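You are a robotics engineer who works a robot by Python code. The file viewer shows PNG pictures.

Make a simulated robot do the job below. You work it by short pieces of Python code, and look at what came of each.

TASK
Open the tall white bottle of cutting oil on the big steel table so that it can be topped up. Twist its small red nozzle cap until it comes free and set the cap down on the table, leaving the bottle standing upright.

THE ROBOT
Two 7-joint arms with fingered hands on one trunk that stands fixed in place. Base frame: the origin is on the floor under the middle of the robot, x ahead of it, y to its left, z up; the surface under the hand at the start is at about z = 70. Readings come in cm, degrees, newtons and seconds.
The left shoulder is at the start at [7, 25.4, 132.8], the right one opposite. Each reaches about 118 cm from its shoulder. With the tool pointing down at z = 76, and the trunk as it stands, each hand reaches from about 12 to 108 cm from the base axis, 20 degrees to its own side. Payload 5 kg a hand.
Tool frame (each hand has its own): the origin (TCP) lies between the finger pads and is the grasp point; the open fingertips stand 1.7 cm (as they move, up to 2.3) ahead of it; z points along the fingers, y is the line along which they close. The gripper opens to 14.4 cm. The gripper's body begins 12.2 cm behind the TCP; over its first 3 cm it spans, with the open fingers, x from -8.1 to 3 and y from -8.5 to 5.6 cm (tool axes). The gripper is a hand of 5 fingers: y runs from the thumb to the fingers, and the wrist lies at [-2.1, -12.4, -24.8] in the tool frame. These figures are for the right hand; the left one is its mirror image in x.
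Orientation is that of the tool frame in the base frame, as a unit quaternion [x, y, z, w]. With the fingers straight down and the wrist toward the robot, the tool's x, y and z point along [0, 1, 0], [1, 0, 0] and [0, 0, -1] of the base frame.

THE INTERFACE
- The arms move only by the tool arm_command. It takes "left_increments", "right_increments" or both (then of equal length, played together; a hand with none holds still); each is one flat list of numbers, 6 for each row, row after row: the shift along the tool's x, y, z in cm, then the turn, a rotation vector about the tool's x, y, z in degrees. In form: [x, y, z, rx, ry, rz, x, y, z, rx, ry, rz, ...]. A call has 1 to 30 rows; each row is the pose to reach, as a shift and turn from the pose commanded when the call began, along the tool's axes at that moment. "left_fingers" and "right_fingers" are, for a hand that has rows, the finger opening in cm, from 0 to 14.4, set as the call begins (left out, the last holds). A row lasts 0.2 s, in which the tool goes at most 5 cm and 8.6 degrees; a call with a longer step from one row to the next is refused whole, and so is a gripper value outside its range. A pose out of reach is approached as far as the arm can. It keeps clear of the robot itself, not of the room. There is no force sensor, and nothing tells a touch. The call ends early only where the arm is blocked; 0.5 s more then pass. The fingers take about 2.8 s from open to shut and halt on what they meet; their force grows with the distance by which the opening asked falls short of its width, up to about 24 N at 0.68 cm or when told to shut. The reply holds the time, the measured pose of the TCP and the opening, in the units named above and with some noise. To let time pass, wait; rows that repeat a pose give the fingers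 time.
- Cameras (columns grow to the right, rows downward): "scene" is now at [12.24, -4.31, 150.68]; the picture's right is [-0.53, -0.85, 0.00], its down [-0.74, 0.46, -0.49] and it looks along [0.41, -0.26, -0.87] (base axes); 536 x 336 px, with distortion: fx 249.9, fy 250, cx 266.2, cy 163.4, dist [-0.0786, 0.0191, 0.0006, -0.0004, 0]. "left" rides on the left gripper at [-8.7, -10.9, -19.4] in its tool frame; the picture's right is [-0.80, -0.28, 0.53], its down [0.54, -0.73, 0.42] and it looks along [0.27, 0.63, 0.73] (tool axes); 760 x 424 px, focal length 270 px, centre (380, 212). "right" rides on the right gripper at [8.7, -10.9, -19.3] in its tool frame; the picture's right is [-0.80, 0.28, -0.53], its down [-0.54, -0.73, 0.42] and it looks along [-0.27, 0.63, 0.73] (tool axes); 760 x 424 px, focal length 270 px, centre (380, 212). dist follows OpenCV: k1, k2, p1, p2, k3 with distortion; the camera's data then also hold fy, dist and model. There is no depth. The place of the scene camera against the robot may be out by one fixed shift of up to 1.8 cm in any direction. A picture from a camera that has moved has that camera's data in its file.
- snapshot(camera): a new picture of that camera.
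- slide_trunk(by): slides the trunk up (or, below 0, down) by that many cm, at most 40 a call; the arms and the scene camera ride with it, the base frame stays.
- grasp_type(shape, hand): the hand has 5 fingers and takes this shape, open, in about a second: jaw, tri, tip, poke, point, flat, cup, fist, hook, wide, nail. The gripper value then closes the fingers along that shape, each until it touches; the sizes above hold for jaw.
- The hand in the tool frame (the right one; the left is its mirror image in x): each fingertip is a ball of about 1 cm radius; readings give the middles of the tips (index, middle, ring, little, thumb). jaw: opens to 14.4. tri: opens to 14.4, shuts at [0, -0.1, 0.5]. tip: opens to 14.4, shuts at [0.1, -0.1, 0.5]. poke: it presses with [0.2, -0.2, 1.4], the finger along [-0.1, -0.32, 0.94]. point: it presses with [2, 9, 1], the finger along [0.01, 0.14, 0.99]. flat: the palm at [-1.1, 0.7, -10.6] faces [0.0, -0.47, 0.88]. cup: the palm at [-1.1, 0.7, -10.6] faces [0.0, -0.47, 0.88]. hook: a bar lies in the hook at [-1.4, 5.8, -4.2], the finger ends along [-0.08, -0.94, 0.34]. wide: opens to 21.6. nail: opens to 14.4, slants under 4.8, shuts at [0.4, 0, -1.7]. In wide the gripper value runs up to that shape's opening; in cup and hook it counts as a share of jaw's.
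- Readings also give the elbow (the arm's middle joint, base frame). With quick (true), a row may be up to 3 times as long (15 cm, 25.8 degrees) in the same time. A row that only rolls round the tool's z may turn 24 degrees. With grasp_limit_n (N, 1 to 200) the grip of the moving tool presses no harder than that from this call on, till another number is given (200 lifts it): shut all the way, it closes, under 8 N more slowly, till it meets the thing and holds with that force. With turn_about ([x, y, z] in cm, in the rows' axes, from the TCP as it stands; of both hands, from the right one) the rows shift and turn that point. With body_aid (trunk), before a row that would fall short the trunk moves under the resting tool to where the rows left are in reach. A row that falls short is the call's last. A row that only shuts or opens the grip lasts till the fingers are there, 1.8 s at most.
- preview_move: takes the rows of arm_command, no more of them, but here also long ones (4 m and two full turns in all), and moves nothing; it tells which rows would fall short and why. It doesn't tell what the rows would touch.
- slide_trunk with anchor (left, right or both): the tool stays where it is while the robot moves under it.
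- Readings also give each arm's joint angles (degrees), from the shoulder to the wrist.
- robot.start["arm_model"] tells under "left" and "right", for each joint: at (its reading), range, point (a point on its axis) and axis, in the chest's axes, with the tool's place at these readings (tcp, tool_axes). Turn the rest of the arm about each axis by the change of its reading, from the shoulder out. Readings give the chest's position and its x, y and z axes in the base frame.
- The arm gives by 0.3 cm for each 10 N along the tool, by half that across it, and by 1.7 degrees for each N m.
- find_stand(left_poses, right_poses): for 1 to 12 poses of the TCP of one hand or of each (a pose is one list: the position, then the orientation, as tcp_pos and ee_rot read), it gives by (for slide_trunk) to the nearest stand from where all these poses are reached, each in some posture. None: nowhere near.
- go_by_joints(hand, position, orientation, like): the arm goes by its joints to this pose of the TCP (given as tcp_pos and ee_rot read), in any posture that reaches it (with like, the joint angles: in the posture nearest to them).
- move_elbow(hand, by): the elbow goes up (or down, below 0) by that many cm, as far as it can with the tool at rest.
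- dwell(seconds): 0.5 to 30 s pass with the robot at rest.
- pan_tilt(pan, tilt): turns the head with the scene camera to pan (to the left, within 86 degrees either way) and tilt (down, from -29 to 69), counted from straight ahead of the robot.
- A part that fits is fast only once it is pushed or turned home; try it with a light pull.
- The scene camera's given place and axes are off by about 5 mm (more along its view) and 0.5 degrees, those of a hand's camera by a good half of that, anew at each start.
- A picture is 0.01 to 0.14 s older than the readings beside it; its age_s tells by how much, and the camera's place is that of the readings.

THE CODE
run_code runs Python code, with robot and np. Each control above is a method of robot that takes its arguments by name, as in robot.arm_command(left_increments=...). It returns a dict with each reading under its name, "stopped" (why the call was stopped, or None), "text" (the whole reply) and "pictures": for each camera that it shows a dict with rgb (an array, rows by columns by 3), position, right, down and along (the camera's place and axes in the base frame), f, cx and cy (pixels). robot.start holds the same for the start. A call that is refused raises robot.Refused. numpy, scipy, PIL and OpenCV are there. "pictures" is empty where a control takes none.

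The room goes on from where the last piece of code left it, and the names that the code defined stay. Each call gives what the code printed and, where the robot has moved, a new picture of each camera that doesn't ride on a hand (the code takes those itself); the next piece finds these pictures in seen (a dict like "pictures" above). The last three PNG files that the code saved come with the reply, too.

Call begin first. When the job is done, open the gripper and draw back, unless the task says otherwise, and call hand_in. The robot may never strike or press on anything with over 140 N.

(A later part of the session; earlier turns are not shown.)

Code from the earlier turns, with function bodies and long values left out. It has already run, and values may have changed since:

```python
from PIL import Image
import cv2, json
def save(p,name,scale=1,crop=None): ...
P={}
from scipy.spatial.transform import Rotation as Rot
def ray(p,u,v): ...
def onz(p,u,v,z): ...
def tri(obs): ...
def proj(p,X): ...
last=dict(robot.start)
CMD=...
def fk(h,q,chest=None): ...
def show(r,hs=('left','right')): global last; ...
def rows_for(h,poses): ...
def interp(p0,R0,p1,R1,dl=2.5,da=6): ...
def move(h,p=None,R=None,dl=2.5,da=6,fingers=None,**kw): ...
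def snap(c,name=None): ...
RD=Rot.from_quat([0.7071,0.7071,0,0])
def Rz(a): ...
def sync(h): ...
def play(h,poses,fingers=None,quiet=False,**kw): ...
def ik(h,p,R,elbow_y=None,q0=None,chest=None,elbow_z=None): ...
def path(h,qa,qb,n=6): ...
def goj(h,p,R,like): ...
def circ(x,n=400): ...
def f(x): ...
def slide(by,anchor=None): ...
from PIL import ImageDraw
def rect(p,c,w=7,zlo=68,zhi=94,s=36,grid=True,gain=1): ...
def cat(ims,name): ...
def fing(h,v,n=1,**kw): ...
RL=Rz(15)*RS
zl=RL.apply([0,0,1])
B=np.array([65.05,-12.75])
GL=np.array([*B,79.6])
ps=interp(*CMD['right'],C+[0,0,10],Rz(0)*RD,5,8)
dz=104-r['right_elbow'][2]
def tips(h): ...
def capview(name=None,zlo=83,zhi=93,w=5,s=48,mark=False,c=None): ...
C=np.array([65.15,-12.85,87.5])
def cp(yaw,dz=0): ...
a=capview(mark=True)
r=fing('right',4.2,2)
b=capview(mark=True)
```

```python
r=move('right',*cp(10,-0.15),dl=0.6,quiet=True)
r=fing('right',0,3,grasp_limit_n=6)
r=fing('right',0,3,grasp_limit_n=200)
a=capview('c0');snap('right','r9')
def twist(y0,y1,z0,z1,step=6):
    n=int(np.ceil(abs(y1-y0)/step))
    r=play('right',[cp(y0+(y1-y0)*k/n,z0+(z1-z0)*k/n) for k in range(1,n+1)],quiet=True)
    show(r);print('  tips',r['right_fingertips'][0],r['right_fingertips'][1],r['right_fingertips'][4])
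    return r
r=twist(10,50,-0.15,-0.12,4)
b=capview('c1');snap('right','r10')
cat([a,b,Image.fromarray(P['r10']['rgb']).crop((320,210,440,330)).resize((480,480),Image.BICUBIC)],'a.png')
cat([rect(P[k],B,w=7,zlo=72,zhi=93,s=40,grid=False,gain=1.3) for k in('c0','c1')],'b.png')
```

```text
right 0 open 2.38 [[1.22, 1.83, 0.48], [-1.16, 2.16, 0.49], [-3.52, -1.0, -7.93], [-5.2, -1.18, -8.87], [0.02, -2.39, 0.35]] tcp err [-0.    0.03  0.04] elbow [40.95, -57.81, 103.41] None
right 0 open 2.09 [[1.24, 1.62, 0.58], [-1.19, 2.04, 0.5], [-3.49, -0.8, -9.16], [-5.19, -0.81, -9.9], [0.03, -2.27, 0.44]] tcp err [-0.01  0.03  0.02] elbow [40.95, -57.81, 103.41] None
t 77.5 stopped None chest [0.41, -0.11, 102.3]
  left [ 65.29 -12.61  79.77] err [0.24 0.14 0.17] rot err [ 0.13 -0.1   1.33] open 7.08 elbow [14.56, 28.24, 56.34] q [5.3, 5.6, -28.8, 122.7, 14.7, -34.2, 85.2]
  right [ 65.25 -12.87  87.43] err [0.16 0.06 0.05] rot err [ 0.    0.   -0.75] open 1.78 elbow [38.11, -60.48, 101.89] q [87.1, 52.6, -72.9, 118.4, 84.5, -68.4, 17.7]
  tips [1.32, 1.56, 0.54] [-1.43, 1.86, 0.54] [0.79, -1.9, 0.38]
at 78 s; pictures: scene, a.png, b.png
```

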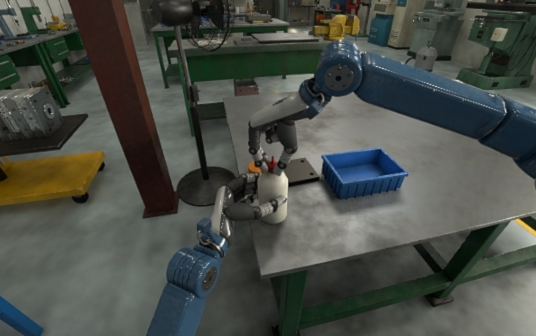

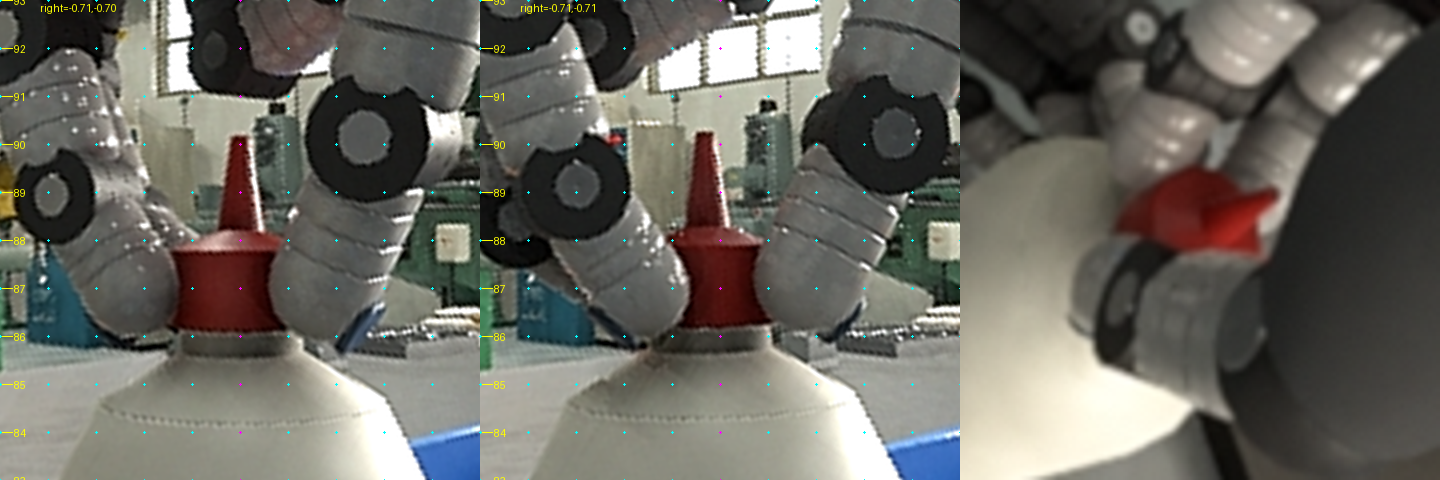

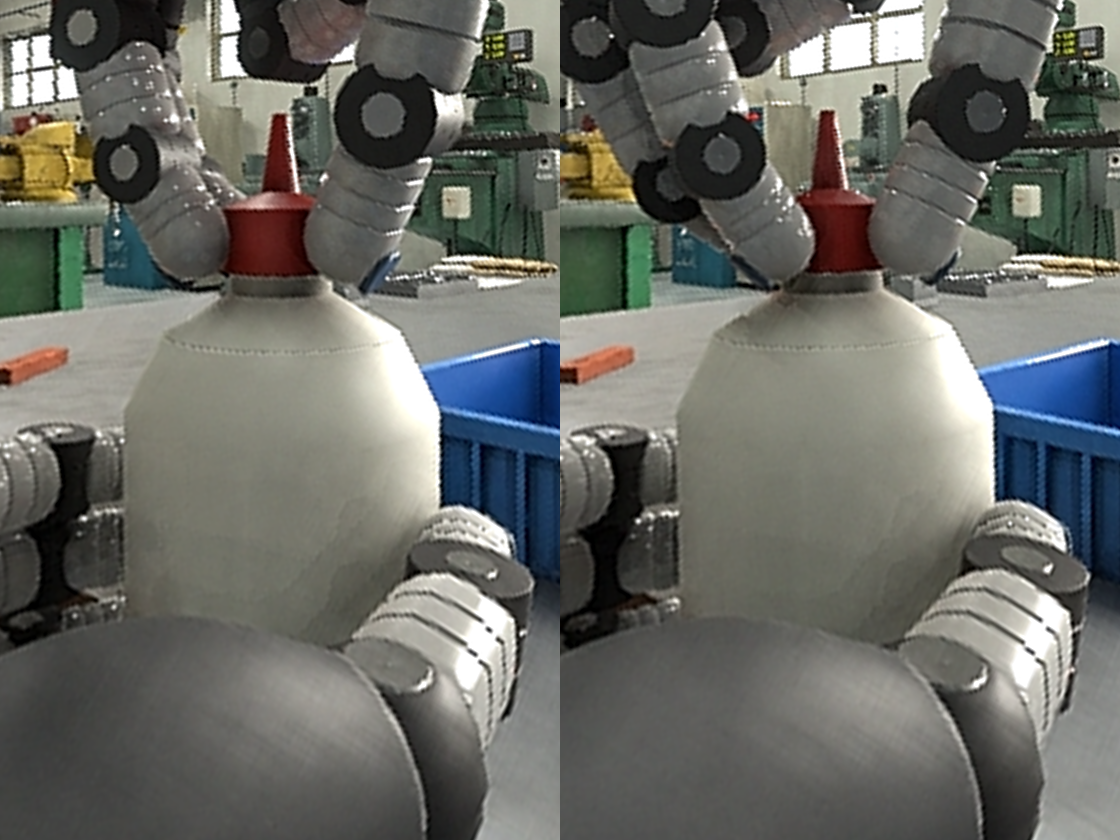

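```python
ims=[]
for y in (50,60,70):
    r=twist(y,y+10,-0.12,-0.12,4)
    ims.append(capview())
    if r['stopped'] or r['right_opening']<1.2: break
cat(ims,'a.png')
```

```text
t 78.4 stopped None chest [0.38, -0.11, 102.31]
  left [ 65.26 -12.6   79.79] err [0.21 0.15 0.19] rot err [-0.03 -0.18  1.39] open 7.08 elbow [14.56, 28.24, 56.34] q [5.3, 5.5, -28.8, 122.7, 14.7, -34.2, 85.2]
  right [ 65.11 -12.96  87.32] err [ 0.01 -0.02 -0.06] rot err [ 0.11 -0.03 -0.85] open 1.77 elbow [38.5, -60.29, 101.36] q [85.8, 52.3, -71.4, 115.6, 91.3, -67.7, 4.4]
  tips [1.32, 1.56, 0.54] [-1.43, 1.86, 0.54] [0.7, -1.88, 0.39]
t 79.5 stopped None chest [0.34, 0.0, 102.81]
  left [ 65.24 -12.51  79.67] err [0.19 0.24 0.07] rot err [-0.24  0.49  0.69] open 7.07 elbow [14.64, 28.87, 56.26] q [5.6, 6.2, -28.9, 122.4, 16.0, -34.0, 85.3]
  right [ 65.09 -12.89  87.65] err [-0.03  0.05  0.27] rot err [ 0.27  0.19 -0.15] open 1.97 elbow [39.19, -59.76, 100.83] q [84.3, 51.1, -70.0, 112.1, 98.5, -69.0, -9.6]
  tips [1.17, 1.07, 0.3] [-1.05, 2.3, 0.47] [-0.84, -2.1, 0.32]
t 80.6 stopped None chest [0.37, -0.03, 102.79]
  left [ 65.26 -12.49  79.71] err [0.21 0.26 0.11] rot err [-0.43  0.64  0.4 ] open 7.07 elbow [14.6, 28.83, 56.57] q [5.7, 6.2, -28.9, 122.5, 16.1, -34.3, 85.5]
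  right [ 65.01 -12.97  87.5 ] err [-0.12 -0.02  0.12] rot err [0.36 0.2  0.13] open 1.98 elbow [39.81, -58.67, 100.3] q [83.3, 49.5, -68.7, 108.3, 104.8, -72.1, -22.3]
  tips [1.05, 1.06, 0.38] [-1.26, 2.21, 0.44] [-0.54, -2.03, 0.3]
at 81 s; pictures: scene, a.png
```

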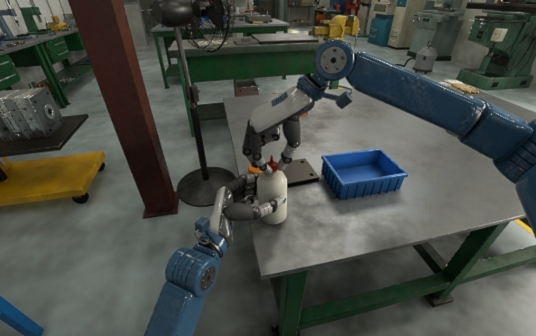

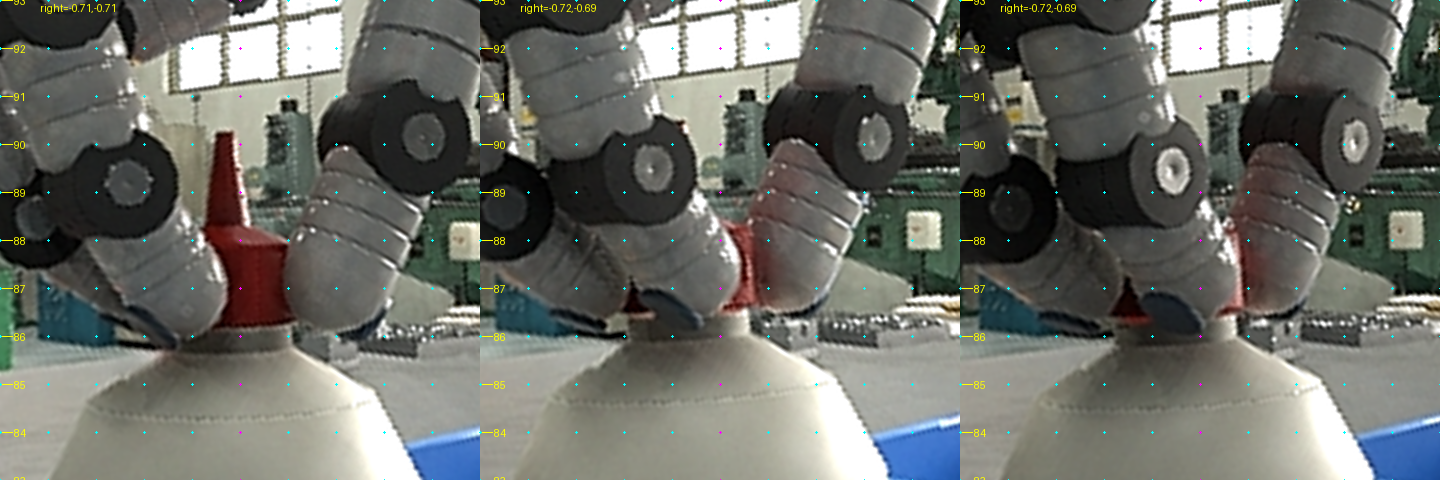

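```python
r=fing('right',0,2,grasp_limit_n=6)
r=fing('right',5.5,3);show(r)
print(r['left_fingertips'])
snap('left','c2');snap('right','r11')
r=twist(80,20,-0.12,0.0,8)
snap('left','c3');snap('right','r12')
cat([rect(P[k],C,w=6,zlo=76,zhi=93,s=40,gain=1.3) for k in('l9','c2','c3')],'a.png')
cat([Image.fromarray(P[k]['rgb']).crop((260,190,440,370)).resize((720,720),Image.BICUBIC) for k in ('r11','r12')],'b.png')
```

```text
right 0 open 2.15 [[1.23, 1.55, 0.52], [-1.19, 2.15, 0.44], [-3.51, -0.63, -9.32], [-5.24, -0.73, -10.05], [-0.09, -2.3, 0.38]] tcp err [-0.1  -0.01  0.1 ] elbow [39.81, -58.66, 100.36] None
right 5.5 open 5.62 [[1.26, 3.84, 0.49], [-1.14, 3.75, 0.52], [-3.48, -1.06, -7.79], [-5.21, -1.16, -8.85], [0.01, -3.94, 0.44]] tcp err [ 0.14 -0.    0.02] elbow [39.75, -58.9, 99.96] None
t 83.5 stopped None chest [0.39, -0.01, 102.8]
  left [ 65.13 -12.62  79.6 ] err [0.08 0.13 0.  ] rot err [-0.26  0.2   0.29] open 7.06 elbow [14.49, 28.7, 56.74] q [5.7, 6.6, -29.1, 122.4, 16.2, -33.7, 85.2]
  right [ 65.27 -12.95  87.4 ] err [ 0.14 -0.    0.02] rot err [0.14 0.33 0.24] open 5.62 elbow [39.75, -58.9, 99.96] q [83.4, 49.3, -68.9, 108.1, 104.7, -72.3, -22.2]
[[-0.93, 4.38, 0.63], [1.48, 4.5, 0.48], [3.82, 4.62, 0.03], [6.07, 5.93, -1.67], [0.09, -4.97, 0.35]]
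t 85.7 stopped None chest [0.49, -0.12, 102.47]
  left [ 65.13 -12.63  79.56] err [ 0.08  0.12 -0.04] rot err [ 0.09 -0.28  0.35] open 7.08 elbow [15.11, 29.01, 56.38] q [5.9, 6.6, -29.1, 122.6, 16.1, -33.8, 85.1]
  right [ 65.13 -12.94  87.71] err [ 0.07 -0.06  0.21] rot err [ 0.25 -0.04 -0.21] open 5.62 elbow [39.68, -59.12, 103.71] q [90.5, 50.2, -76.1, 124.5, 68.1, -79.6, 55.1]
  tips [1.26, 3.84, 0.49] [-1.14, 3.75, 0.52] [0.01, -3.94, 0.44]
at 86 s; pictures: scene, a.png, b.png
```

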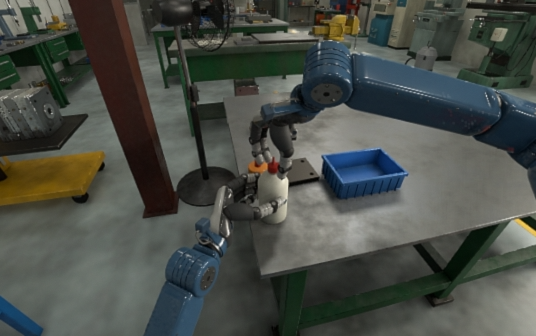

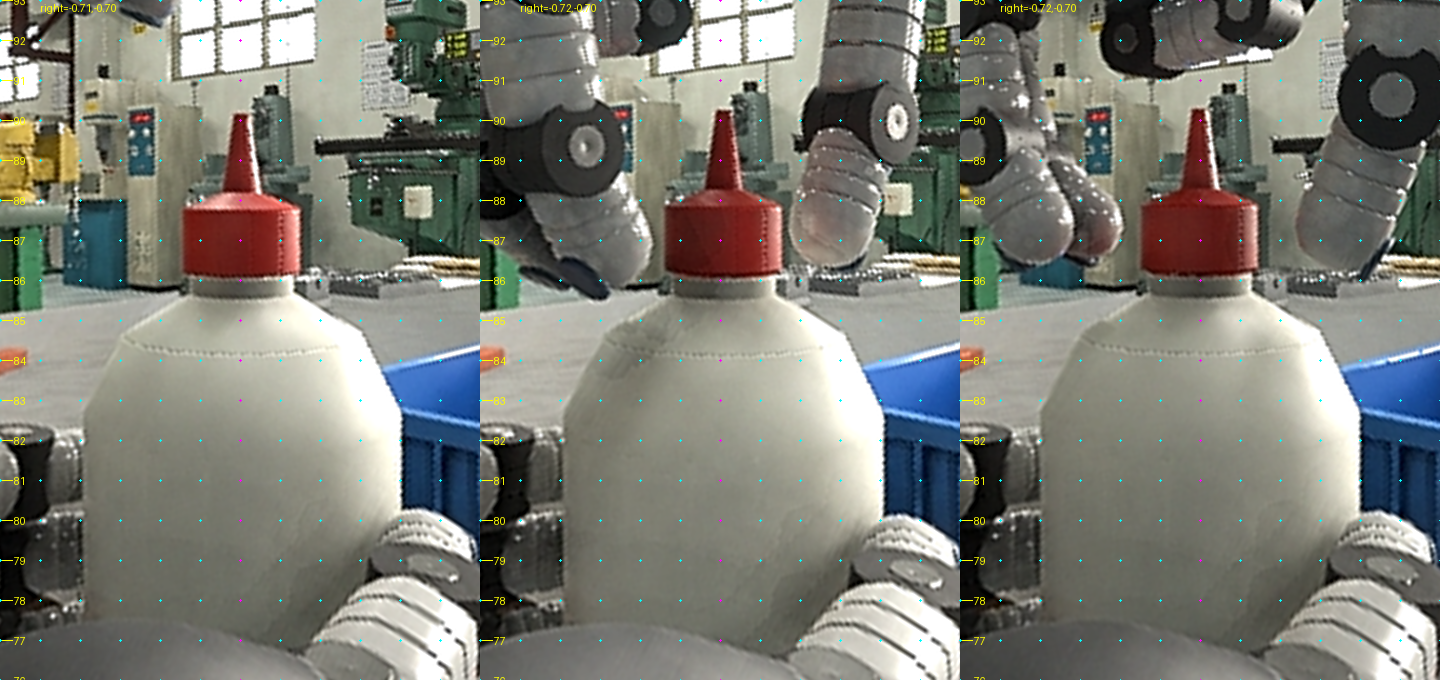

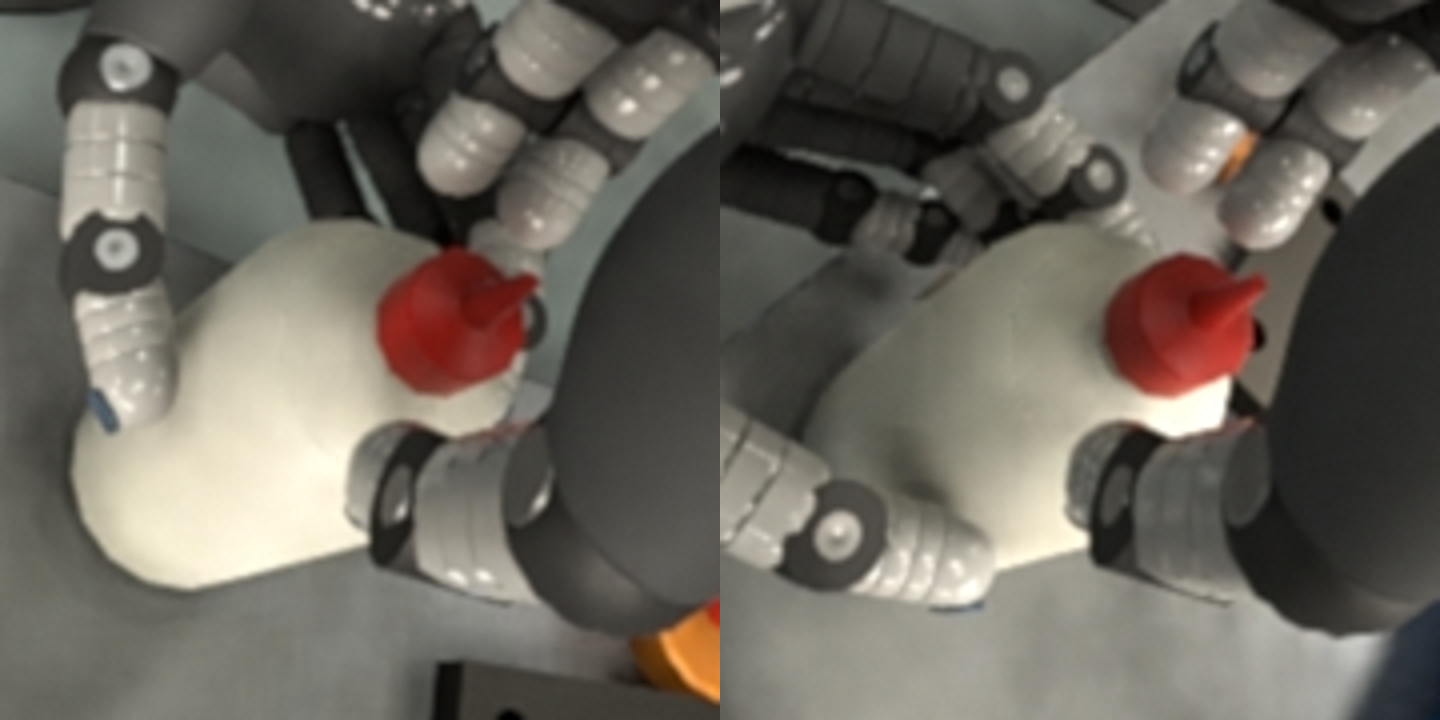

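```python
r=twist(20,10,0,-0.1,8)
r=fing('right',0,3,grasp_limit_n=6)
r=fing('right',0,2,grasp_limit_n=10)
ims=[capview()]
r=twist(10,45,-0.1,-0.07,5);ims.append(capview())
r=twist(45,80,-0.07,-0.04,5);ims.append(capview())
cat(ims,'a.png')
```

```text
t 86.6 stopped None chest [0.55, -0.07, 102.55]
  left [ 65.13 -12.64  79.55] err [ 0.08  0.11 -0.05] rot err [ 0.11 -0.39  0.34] open 7.08 elbow [14.87, 28.99, 56.67] q [5.8, 6.6, -29.2, 122.5, 16.1, -33.6, 85.0]
  right [ 65.26 -12.87  87.6 ] err [ 0.21 -0.    0.2 ] rot err [ 0.06  0.25 -0.02] open 5.62 elbow [40.89, -58.05, 104.25] q [92.0, 48.0, -77.8, 125.2, 65.1, -85.7, 66.3]
  tips [1.26, 3.84, 0.49] [-1.14, 3.75, 0.52] [0.01, -3.94, 0.44]
right 0 open 2.1 [[1.3, 1.65, 0.64], [-1.21, 2.06, 0.5], [-3.52, -0.93, -7.89], [-5.01, -1.22, -8.78], [-0.03, -2.62, 0.4]] tcp err [0.23 0.01 0.18] elbow [41.1, -57.65, 104.68] None
right 0 open 2.06 [[1.3, 1.65, 0.64], [-1.32, 2.02, 0.46], [-3.47, -0.93, -8.92], [-5.12, -1.04, -9.82], [0.01, -2.44, 0.37]] tcp err [ 0.2  -0.    0.16] elbow [41.1, -57.65, 104.68] None
t 91.7 stopped None chest [0.42, -0.08, 103.0]
  left [ 65.14 -12.66  79.55] err [ 0.09  0.09 -0.05] rot err [ 0.04 -0.34  0.4 ] open 7.09 elbow [14.87, 29.03, 56.66] q [5.5, 6.7, -29.3, 122.1, 16.0, -32.8, 84.9]
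  right [ 65.01 -12.98  87.51] err [-0.07 -0.06  0.08] rot err [0.3  0.12 0.08] open 2.06 elbow [37.7, -60.76, 102.74] q [87.6, 52.9, -74.0, 119.8, 81.6, -68.5, 23.5]
  tips [1.25, 1.56, 0.65] [-1.35, 1.92, 0.51] [-0.04, -2.32, 0.37]
t 93.5 stopped None chest [0.48, -0.21, 102.43]
  left [ 65.35 -12.6   79.74] err [0.3  0.15 0.14] rot err [ 0.09 -0.28  0.58] open 7.06 elbow [14.79, 28.88, 56.3] q [5.9, 6.4, -29.1, 122.5, 15.9, -33.8, 85.1]
  right [ 65.18 -13.01  87.85] err [ 0.05 -0.06  0.39] rot err [ 0.45 -0.15 -0.1 ] open 2.06 elbow [39.76, -58.91, 100.87] q [85.0, 49.9, -70.4, 108.3, 105.5, -71.0, -22.3]
  tips [1.33, 1.59, 0.54] [-1.35, 1.92, 0.51] [-0.11, -2.38, 0.35]
at 94 s; pictures: scene, a.png
```

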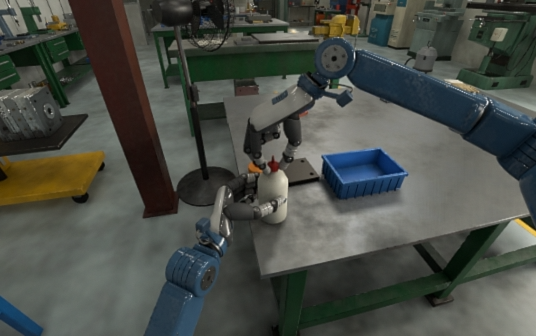

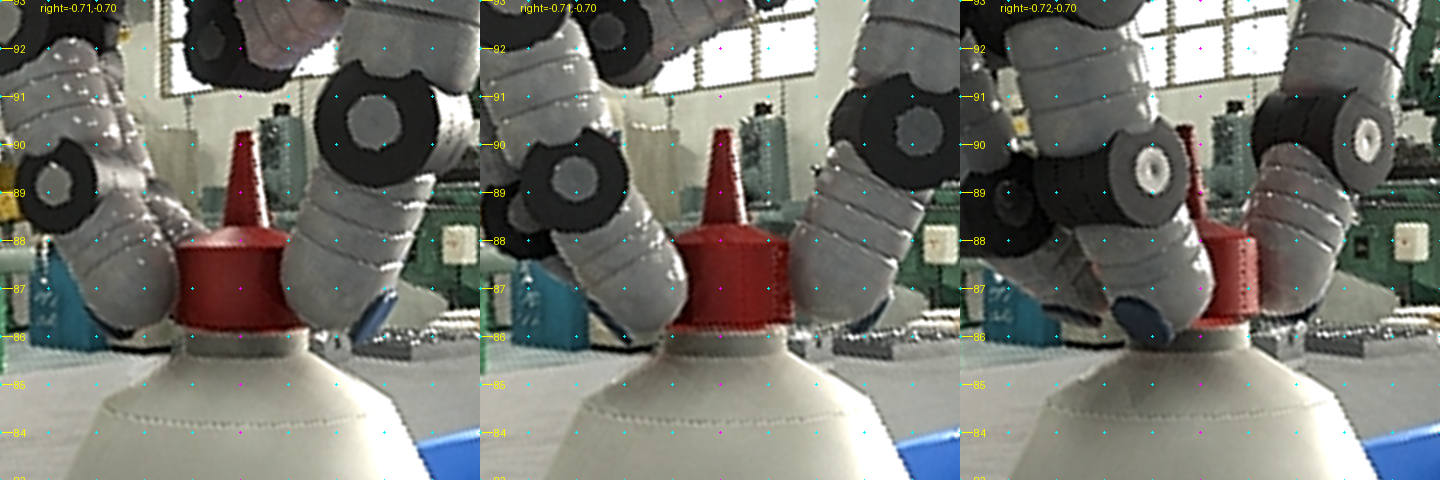

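```python
def capmeas(p):
    s=100;im=np.array(rect(p,C,w=3,zlo=83,zhi=93,s=s,grid=False)).astype(float)
    red=(im[...,0]>1.7*im[...,1])&(im[...,0]>1.7*im[...,2])&(im[...,0]>45)
    n,lab,st,cen=cv2.connectedComponentsWithStats(red.astype(np.uint8));k=1+np.argmax(st[1:,4]);m=lab==k
    rows=np.where(m.sum(1)>15)[0];top=93-rows[0]/s
    xs=np.where(m[rows[0]+30])[0];xc=xs.mean()
    col=m[:,int(xc)-30:int(xc)+30];bot=93-np.median([np.where(c)[0].max() for c in col.T])/s
    return dict(top=round(top,2),bot=round(bot,2),lat=round(xc/s-3,2))
for k in ('l9','c2','c3'): print(k,capmeas(P[k]))
r=twist(80,120,-0.1,-0.08,5)
a=capview()
r=fing('right',5.5,3)
r=twist(120,10,-0.08,-0.1,8)
b=capview('c4');print(capmeas(P['c4']))
snap('right','r13')
cat([a,b,Image.fromarray(P['r13']['rgb']).crop((320,210,440,330)).resize((480,480),Image.BICUBIC)],'a.png')
```

```text
l9 {'top': np.float64(90.14), 'bot': np.float64(86.09), 'lat': np.float64(-0.02)}
c2 {'top': np.float64(90.22), 'bot': np.float64(86.08), 'lat': np.float64(0.06)}
c3 {'top': np.float64(90.26), 'bot': np.float64(86.14), 'lat': np.float64(-0.04)}
t 95.5 stopped None chest [0.35, -0.07, 102.69]
  left [ 65.24 -12.51  79.78] err [0.19 0.24 0.18] rot err [-0.23 -0.03  0.51] open 7.01 elbow [14.87, 28.8, 56.65] q [5.7, 6.5, -29.0, 122.4, 16.0, -33.6, 85.1]
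  right [ 65.13 -13.06  87.68] err [-0.07 -0.12  0.26] rot err [0.05 0.25 0.13] open 2.09 elbow [44.74, -53.27, 99.3] q [83.0, 40.0, -67.3, 93.8, 119.6, -92.1, -61.8]
  tips [1.33, 1.59, 0.54] [-1.35, 1.92, 0.51] [-0.11, -2.38, 0.35]
right 5.5 open 5.55 [[1.14, 3.77, 0.56], [-1.27, 3.78, 0.51], [-3.53, -1.05, -7.73], [-5.21, -1.26, -8.77], [0.04, -3.91, 0.36]] tcp err [ 0.12 -0.08  0.09] elbow [44.93, -53.17, 99.18] None
t 100.8 stopped None chest [0.41, -0.11, 102.88]
  left [ 65.14 -12.62  79.55] err [ 0.09  0.13 -0.05] rot err [-0.07 -0.36  0.29] open 7.04 elbow [14.7, 29.51, 56.77] q [5.6, 6.7, -29.3, 122.2, 16.1, -32.9, 84.8]
  right [ 65.24 -12.96  87.61] err [ 0.19 -0.09  0.21] rot err [ 0.51 -0.28 -0.18] open 5.56 elbow [40.73, -58.31, 104.73] q [91.9, 48.5, -78.4, 125.8, 64.1, -84.7, 67.1]
  tips [1.14, 3.77, 0.56] [-1.27, 3.78, 0.51] [0.04, -3.91, 0.36]
{'top': np.float64(90.3), 'bot': np.float64(86.18), 'lat': np.float64(0.03)}
at 101 s; pictures: scene, a.png
```

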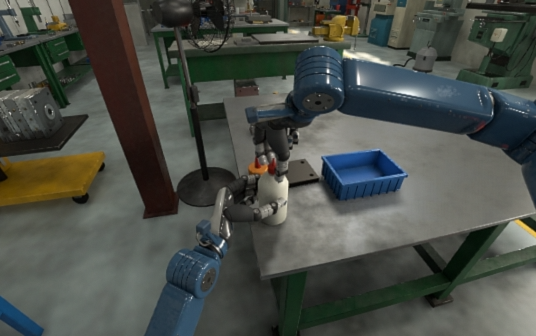

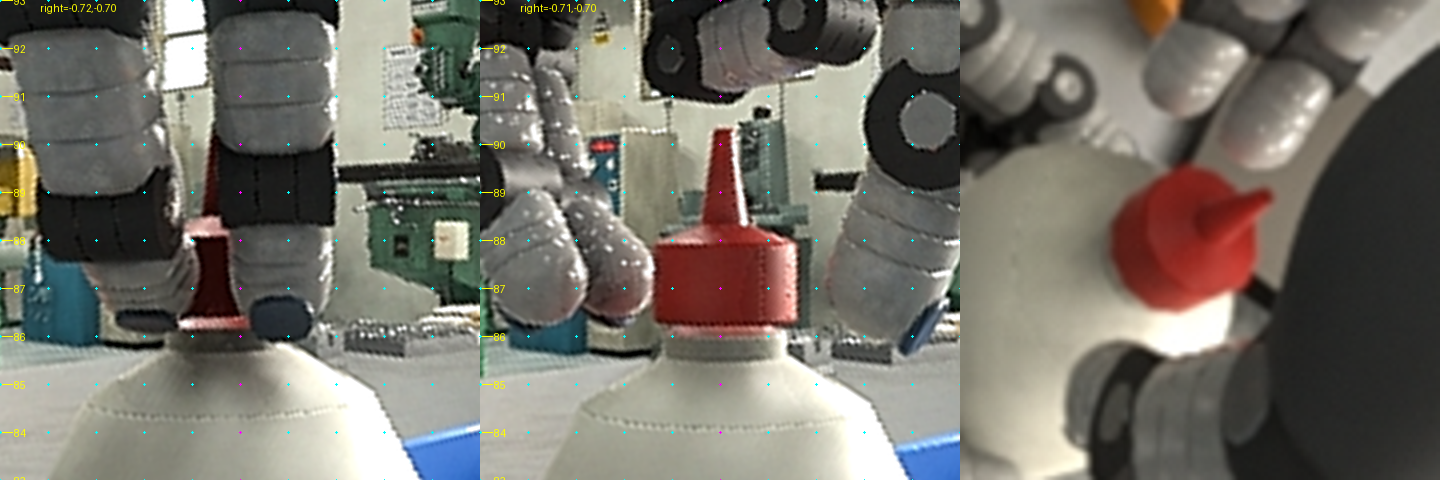

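```python
CMD['right'][0]=CMD['right'][0]+[0.12,-0.06,0.15]
def stroke(z0,y0=10,y1=120):
    r=play('right',[cp(y0,z0)]*2,quiet=True)
    r=fing('right',0,3,grasp_limit_n=6)
    r=fing('right',0,2,grasp_limit_n=10)
    r=twist(y0,y1,z0,z0+0.1,6)
    a=capview()
    r=move('right',*cp(y1,z0+0.5),dl=0.15,quiet=True);show(r)
    b=capview();snap('right','rx')
    cat([a,b,Image.fromarray(P['rx']['rgb']).crop((320,210,440,330)).resize((480,480),Image.BICUBIC)],'a.png')
stroke(0.05)
```

```text
right 0 open 2.18 [[1.19, 1.69, 0.56], [-1.17, 2.14, 0.58], [-3.49, -0.96, -8.54], [-5.07, -1.05, -9.4], [0.02, -2.36, 0.42]] tcp err [-0.04  0.11 -0.01] elbow [40.91, -58.15, 104.69] None
right 0 open 1.94 [[1.19, 1.69, 0.56], [-1.17, 2.14, 0.58], [-3.61, -0.74, -9.2], [-5.17, -0.8, -9.98], [-0.02, -2.21, 0.37]] tcp err [-0.04  0.1   0.01] elbow [40.91, -58.15, 104.69] None
t 108.9 stopped None chest [0.4, -0.13, 102.91]
  left [ 65.09 -12.49  79.76] err [0.04 0.26 0.16] rot err [-0.23 -0.03  0.51] open 7.0 elbow [14.23, 29.04, 56.69] q [5.5, 6.7, -29.1, 122.3, 16.1, -33.2, 85.1]
  right [ 65.12 -13.15  87.71] err [-0.08 -0.21  0.06] rot err [0.41 0.23 0.02] open 2.02 elbow [44.82, -53.05, 99.68] q [83.2, 40.3, -68.1, 93.9, 120.0, -91.5, -62.2]
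  tips [1.24, 1.5, 0.54] [-1.22, 2.12, 0.5] [0.11, -2.22, 0.36]
t 110.0 stopped None chest [0.49, -0.03, 102.65]
  left [ 65.12 -12.45  79.77] err [0.07 0.3  0.17] rot err [-0.34 -0.04  0.4 ] open 7.03 elbow [14.83, 28.98, 56.47] q [5.6, 6.5, -29.0, 122.5, 16.2, -33.6, 85.1]
  right [ 65.22 -13.01  87.84] err [ 0.02 -0.07 -0.21] rot err [0.13 0.39 0.13] open 1.84 elbow [44.8, -52.89, 100.35] q [84.1, 40.2, -68.6, 93.7, 120.5, -91.5, -62.0]
at 110 s; pictures: scene, a.png
```

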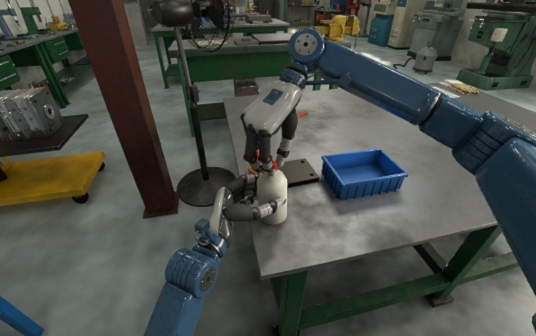

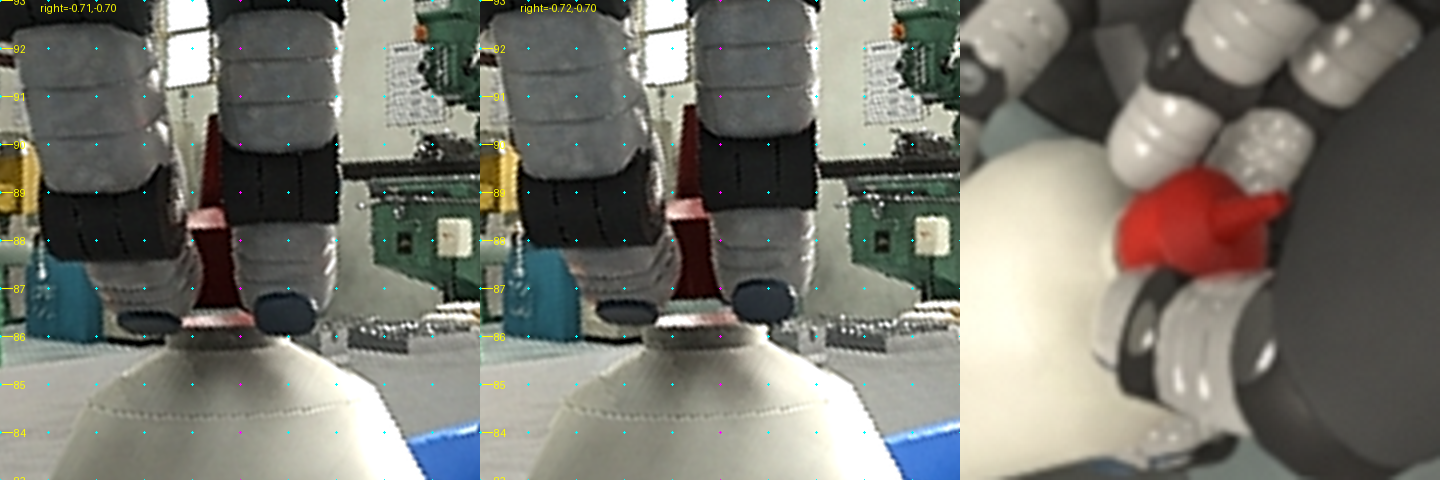

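```python
ims=[]
for dz in (0.9,1.3):
    r=move('right',*cp(120,dz),dl=0.15,quiet=True);show(r)
    ims.append(capview())
    if r['left_tcp_pos'][2]>79.95: break
cat(ims,'a.png')
```

```text
t 111.1 stopped None chest [0.48, -0.02, 102.66]
  left [ 65.12 -12.73  79.83] err [0.07 0.02 0.23] rot err [-0.1  -0.13  0.29] open 6.99 elbow [14.67, 28.85, 56.55] q [5.7, 6.6, -29.1, 122.5, 16.1, -33.6, 85.0]
  right [ 65.25 -13.09  88.5 ] err [ 0.05 -0.15  0.1 ] rot err [0.05 0.25 0.02] open 1.89 elbow [44.88, -53.03, 100.5] q [84.4, 40.0, -68.4, 93.5, 120.5, -91.8, -61.6]
t 112.2 stopped None chest [0.48, -0.02, 102.66]
  left [ 65.13 -12.73  79.81] err [0.08 0.02 0.21] rot err [-0.1  -0.13  0.29] open 7.03 elbow [14.68, 28.92, 56.89] q [5.7, 6.6, -29.1, 122.5, 16.2, -33.6, 84.9]
  right [ 65.17 -13.04  88.7 ] err [-0.03 -0.1  -0.1 ] rot err [0.05 0.25 0.02] open 2.04 elbow [44.7, -53.11, 100.38] q [84.5, 40.1, -68.3, 93.7, 120.7, -92.0, -61.4]
at 112 s; pictures: scene, a.png
```

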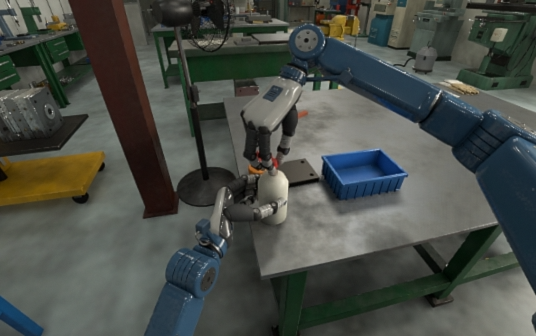

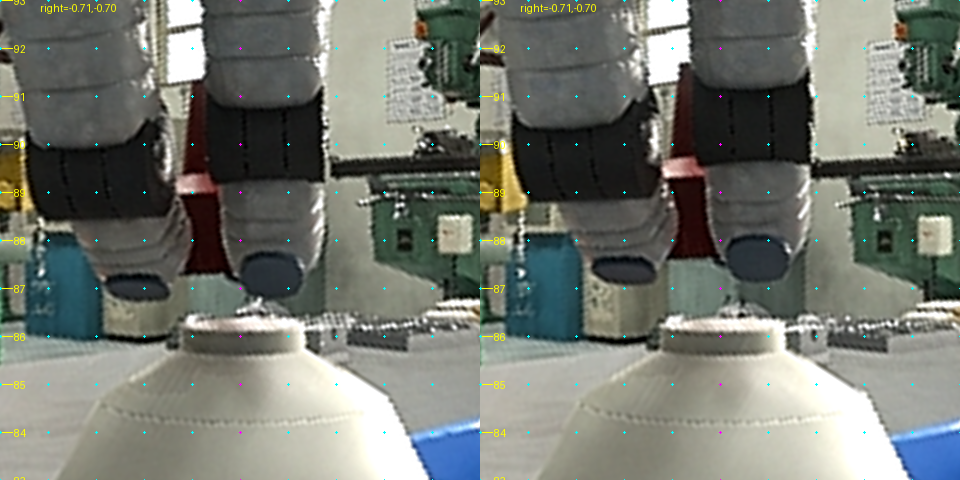

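```python
r=move('right',*cp(120,6),dl=1)
r=move('right',[58,-28,92],Rz(50)*RD,dl=1.5,da=5)
snap('right','r14');snap('left','l10')
print('corner',tri([(P['r7'],279/2,832/2),(P['f0'],525/2,381/2),(P['f1'],327/2,616/2),(P['f2'],357/2,555/2),(P['r2'],357/2,555/2)]))
save(P['r14'],'a.png',2);save(P['l10'],'b.png',2)
print(proj(P['r14'],[58,-28,70])*2,proj(P['l10'],[58,-28,70])*2)
```

```text
t 113.5 stopped None chest [0.49, -0.02, 102.62]
  right [ 65.11 -12.88  93.47] err [-0.09  0.06 -0.03] rot err [0.05 0.25 0.02] open 1.88 elbow [45.15, -52.43, 103.48] q [88.9, 39.2, -68.4, 92.0, 123.7, -93.9, -59.8]
t 116.8 stopped None chest [0.31, -0.1, 102.62]
  right [ 57.93 -28.09  91.86] err [-0.07 -0.09 -0.14] rot err [0.33 0.24 0.12] open 2.05 elbow [23.57, -69.36, 103.53] q [88.3, 73.3, -67.7, 124.1, 100.1, -70.1, 2.4]
corner (array([47.05, -6.01, 69.73]), [0.44, 0.07, 0.3, 0.18, 0.13])
[[598.21 620.72]] [[809.89 878.17]]
at 117 s; pictures: scene, a.png, b.png
```

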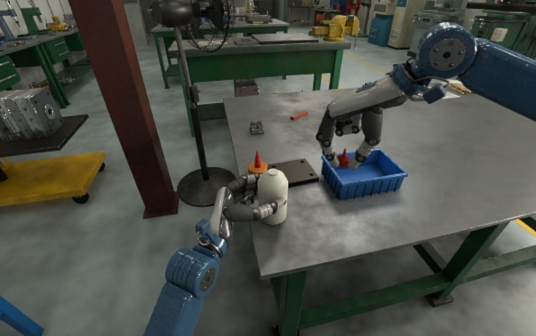

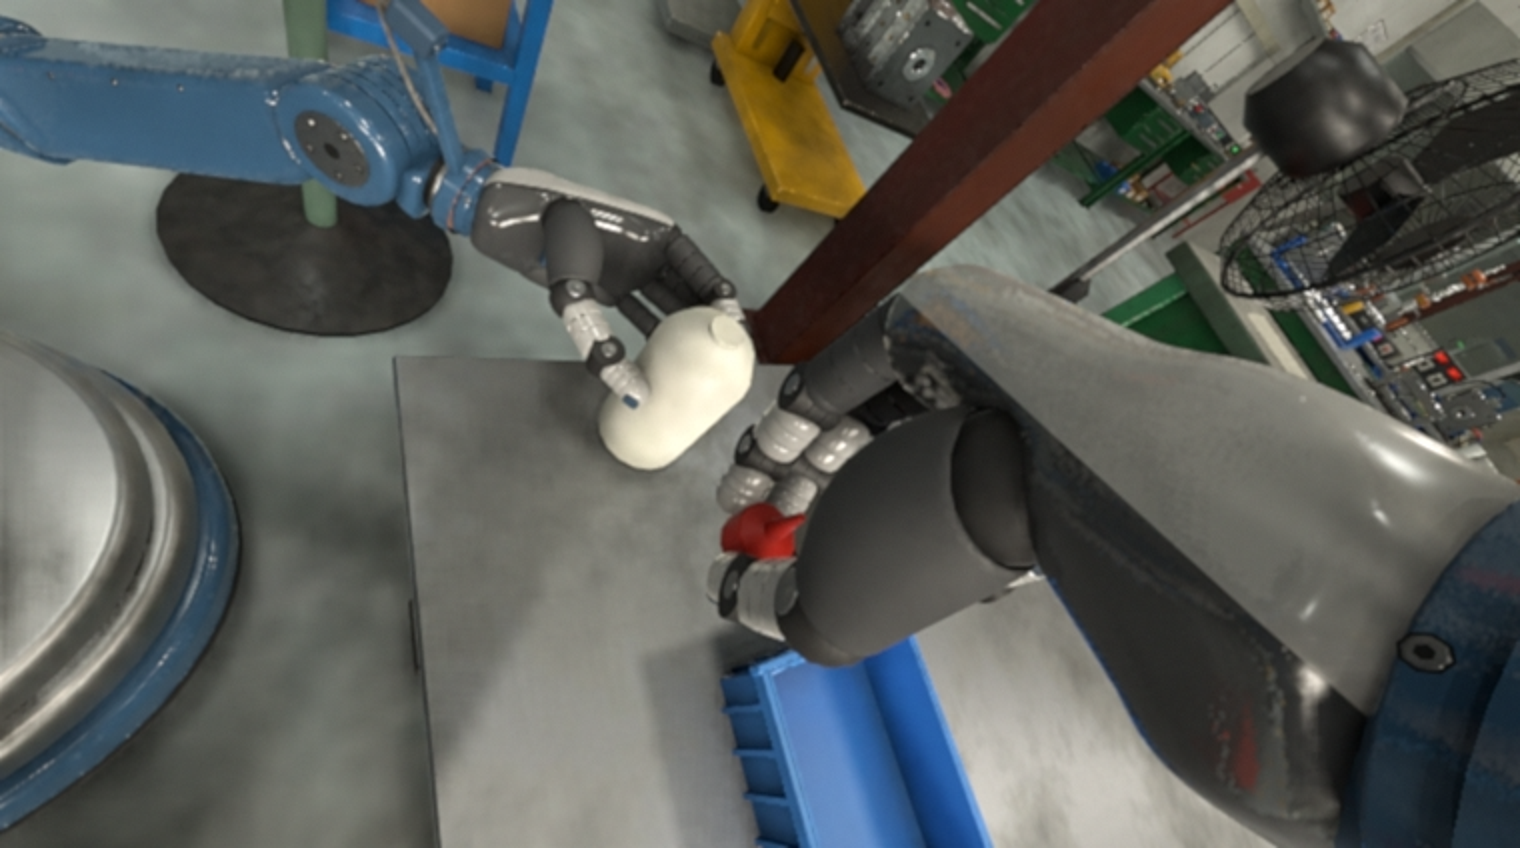

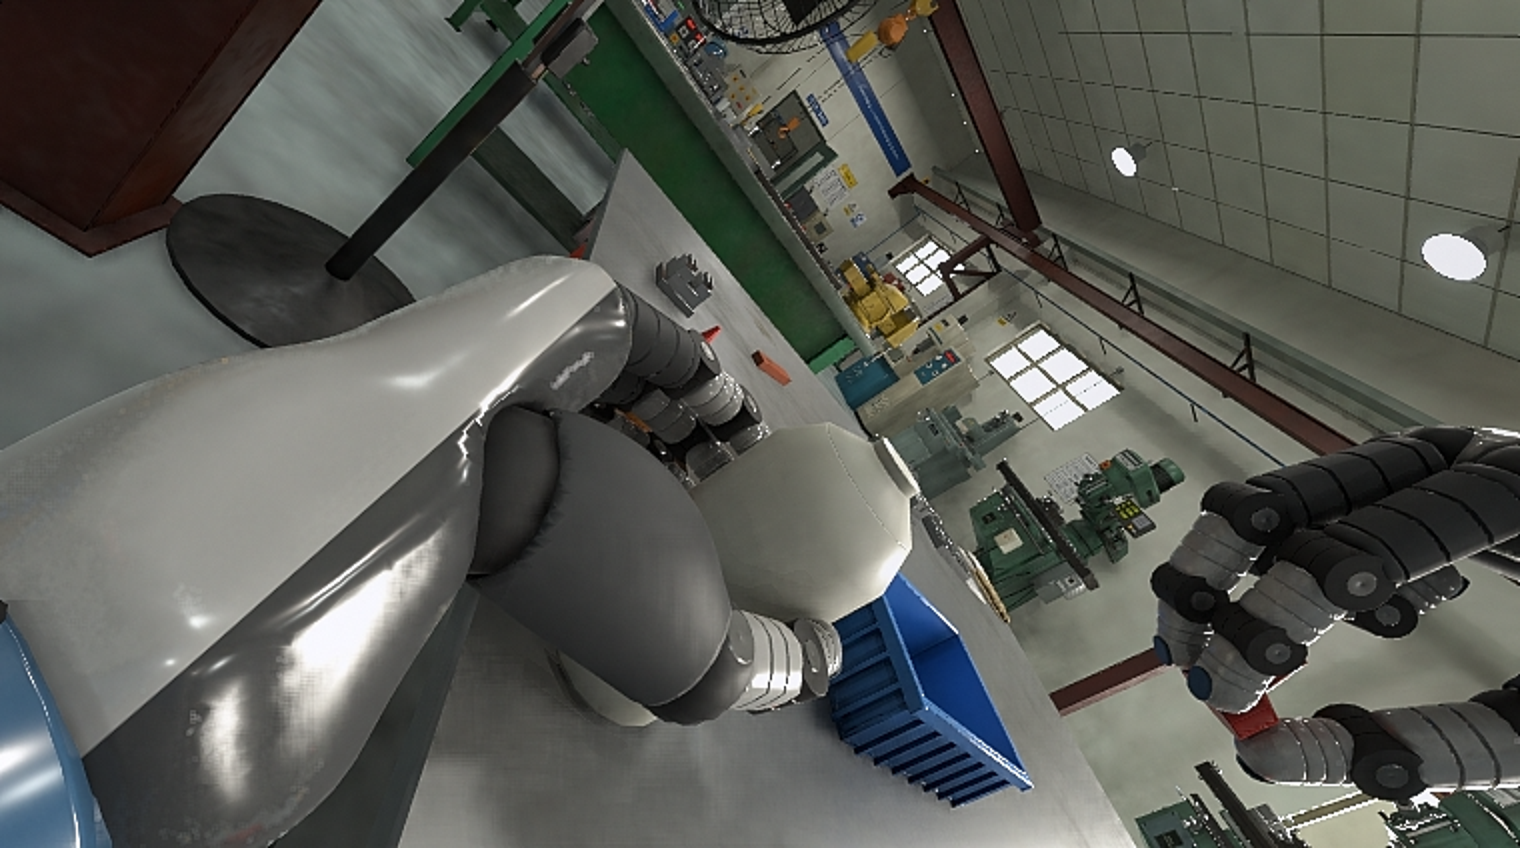

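```python
r=fing('left',0,2,grasp_limit_n=4)
r=fing('left',9,2)
r=fing('left',14.4,2)
snap('left','l11')
r=move('left',GL-7*zl+[0,0,0.5],RL,dl=1.0)
if r['left_elbow'][1]<42: r=move('left',GL-14*zl+[0,0,1],RL,dl=1.5)
S=np.array([56,-26.])
r=move('right',[*S,80],Rz(50)*RD,dl=1.5)
print('elbow z',r['right_elbow'])
r=move('right',[*S,73.5],Rz(50)*RD,dl=1)
snap('left','l12');snap('right','r15')
print('corner',tri([(P['r14'],395/2,357/2),(P['r7'],279/2,832/2),(P['f0'],525/2,381/2),(P['f1'],327/2,616/2),(P['f2'],357/2,555/2)]))
save(P['l12'],'a.png',2);save(P['r15'],'b.png',2)
```

```text
left 0 open 7.24 [[-0.92, 4.49, 0.48], [1.57, 4.48, 0.53], [3.99, 4.44, -0.1], [5.97, 5.58, -1.59], [0.04, -5.04, 0.37]] tcp err [0.07 0.16 0.03] elbow [14.88, 29.16, 56.74] None
left 9 open 9.17 [[-0.9, 5.45, 0.58], [1.64, 5.51, 0.45], [3.93, 5.52, -0.01], [6.03, 6.13, -1.79], [-0.01, -5.61, 0.5]] tcp err [0.05 0.17 0.03] elbow [14.83, 29.11, 56.75] None
left 14.4 open 14.3 [[-0.94, 7.64, 0.62], [1.61, 8.15, 0.55], [3.93, 8.22, -0.03], [5.99, 7.73, -2.57], [-0.06, -8.35, 0.37]] tcp err [0.05 0.17 0.03] elbow [14.83, 29.11, 56.75] None
t 122.9 stopped None chest [0.39, -0.17, 102.59]
  left [63.29 -5.76 80.1 ] err [0.05 0.23 0.  ] rot err [-0.1  -0.13  0.29] open 14.3 elbow [13.24, 36.77, 57.45] q [3.7, 16.1, -26.0, 127.8, 21.1, -32.2, 88.3]
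t 124.3 stopped None chest [0.37, -0.14, 102.59]
  left [61.4   0.91 80.74] err [-0.03  0.14  0.14] rot err [-0.1  -0.13  0.29] open 14.3 elbow [10.42, 43.91, 60.11] q [0.4, 25.0, -21.1, 132.1, 28.0, -29.6, 89.2]
t 126.5 stopped None chest [0.41, -0.16, 102.87]
  right [ 56.07 -25.95  79.96] err [ 0.07  0.05 -0.04] rot err [0.23 0.28 0.38] open 2.11 elbow [21.53, -69.99, 101.14] q [80.1, 75.8, -75.8, 130.8, 88.1, -58.2, 5.3]
elbow z [21.53, -69.99, 101.14]
t 128.3 stopped None chest [0.41, -0.17, 102.87]
  right [ 56.02 -26.04  73.34] err [ 0.02 -0.04 -0.16] rot err [0.16 0.43 0.38] open 2.08 elbow [21.49, -69.84, 99.17] q [73.8, 75.8, -78.6, 130.4, 81.3, -52.4, 5.1]
corner (array([47.1 , -6.01, 69.84]), [0.14, 0.4, 0.1, 0.35, 0.15])
at 128 s; pictures: scene, a.png, b.png
```

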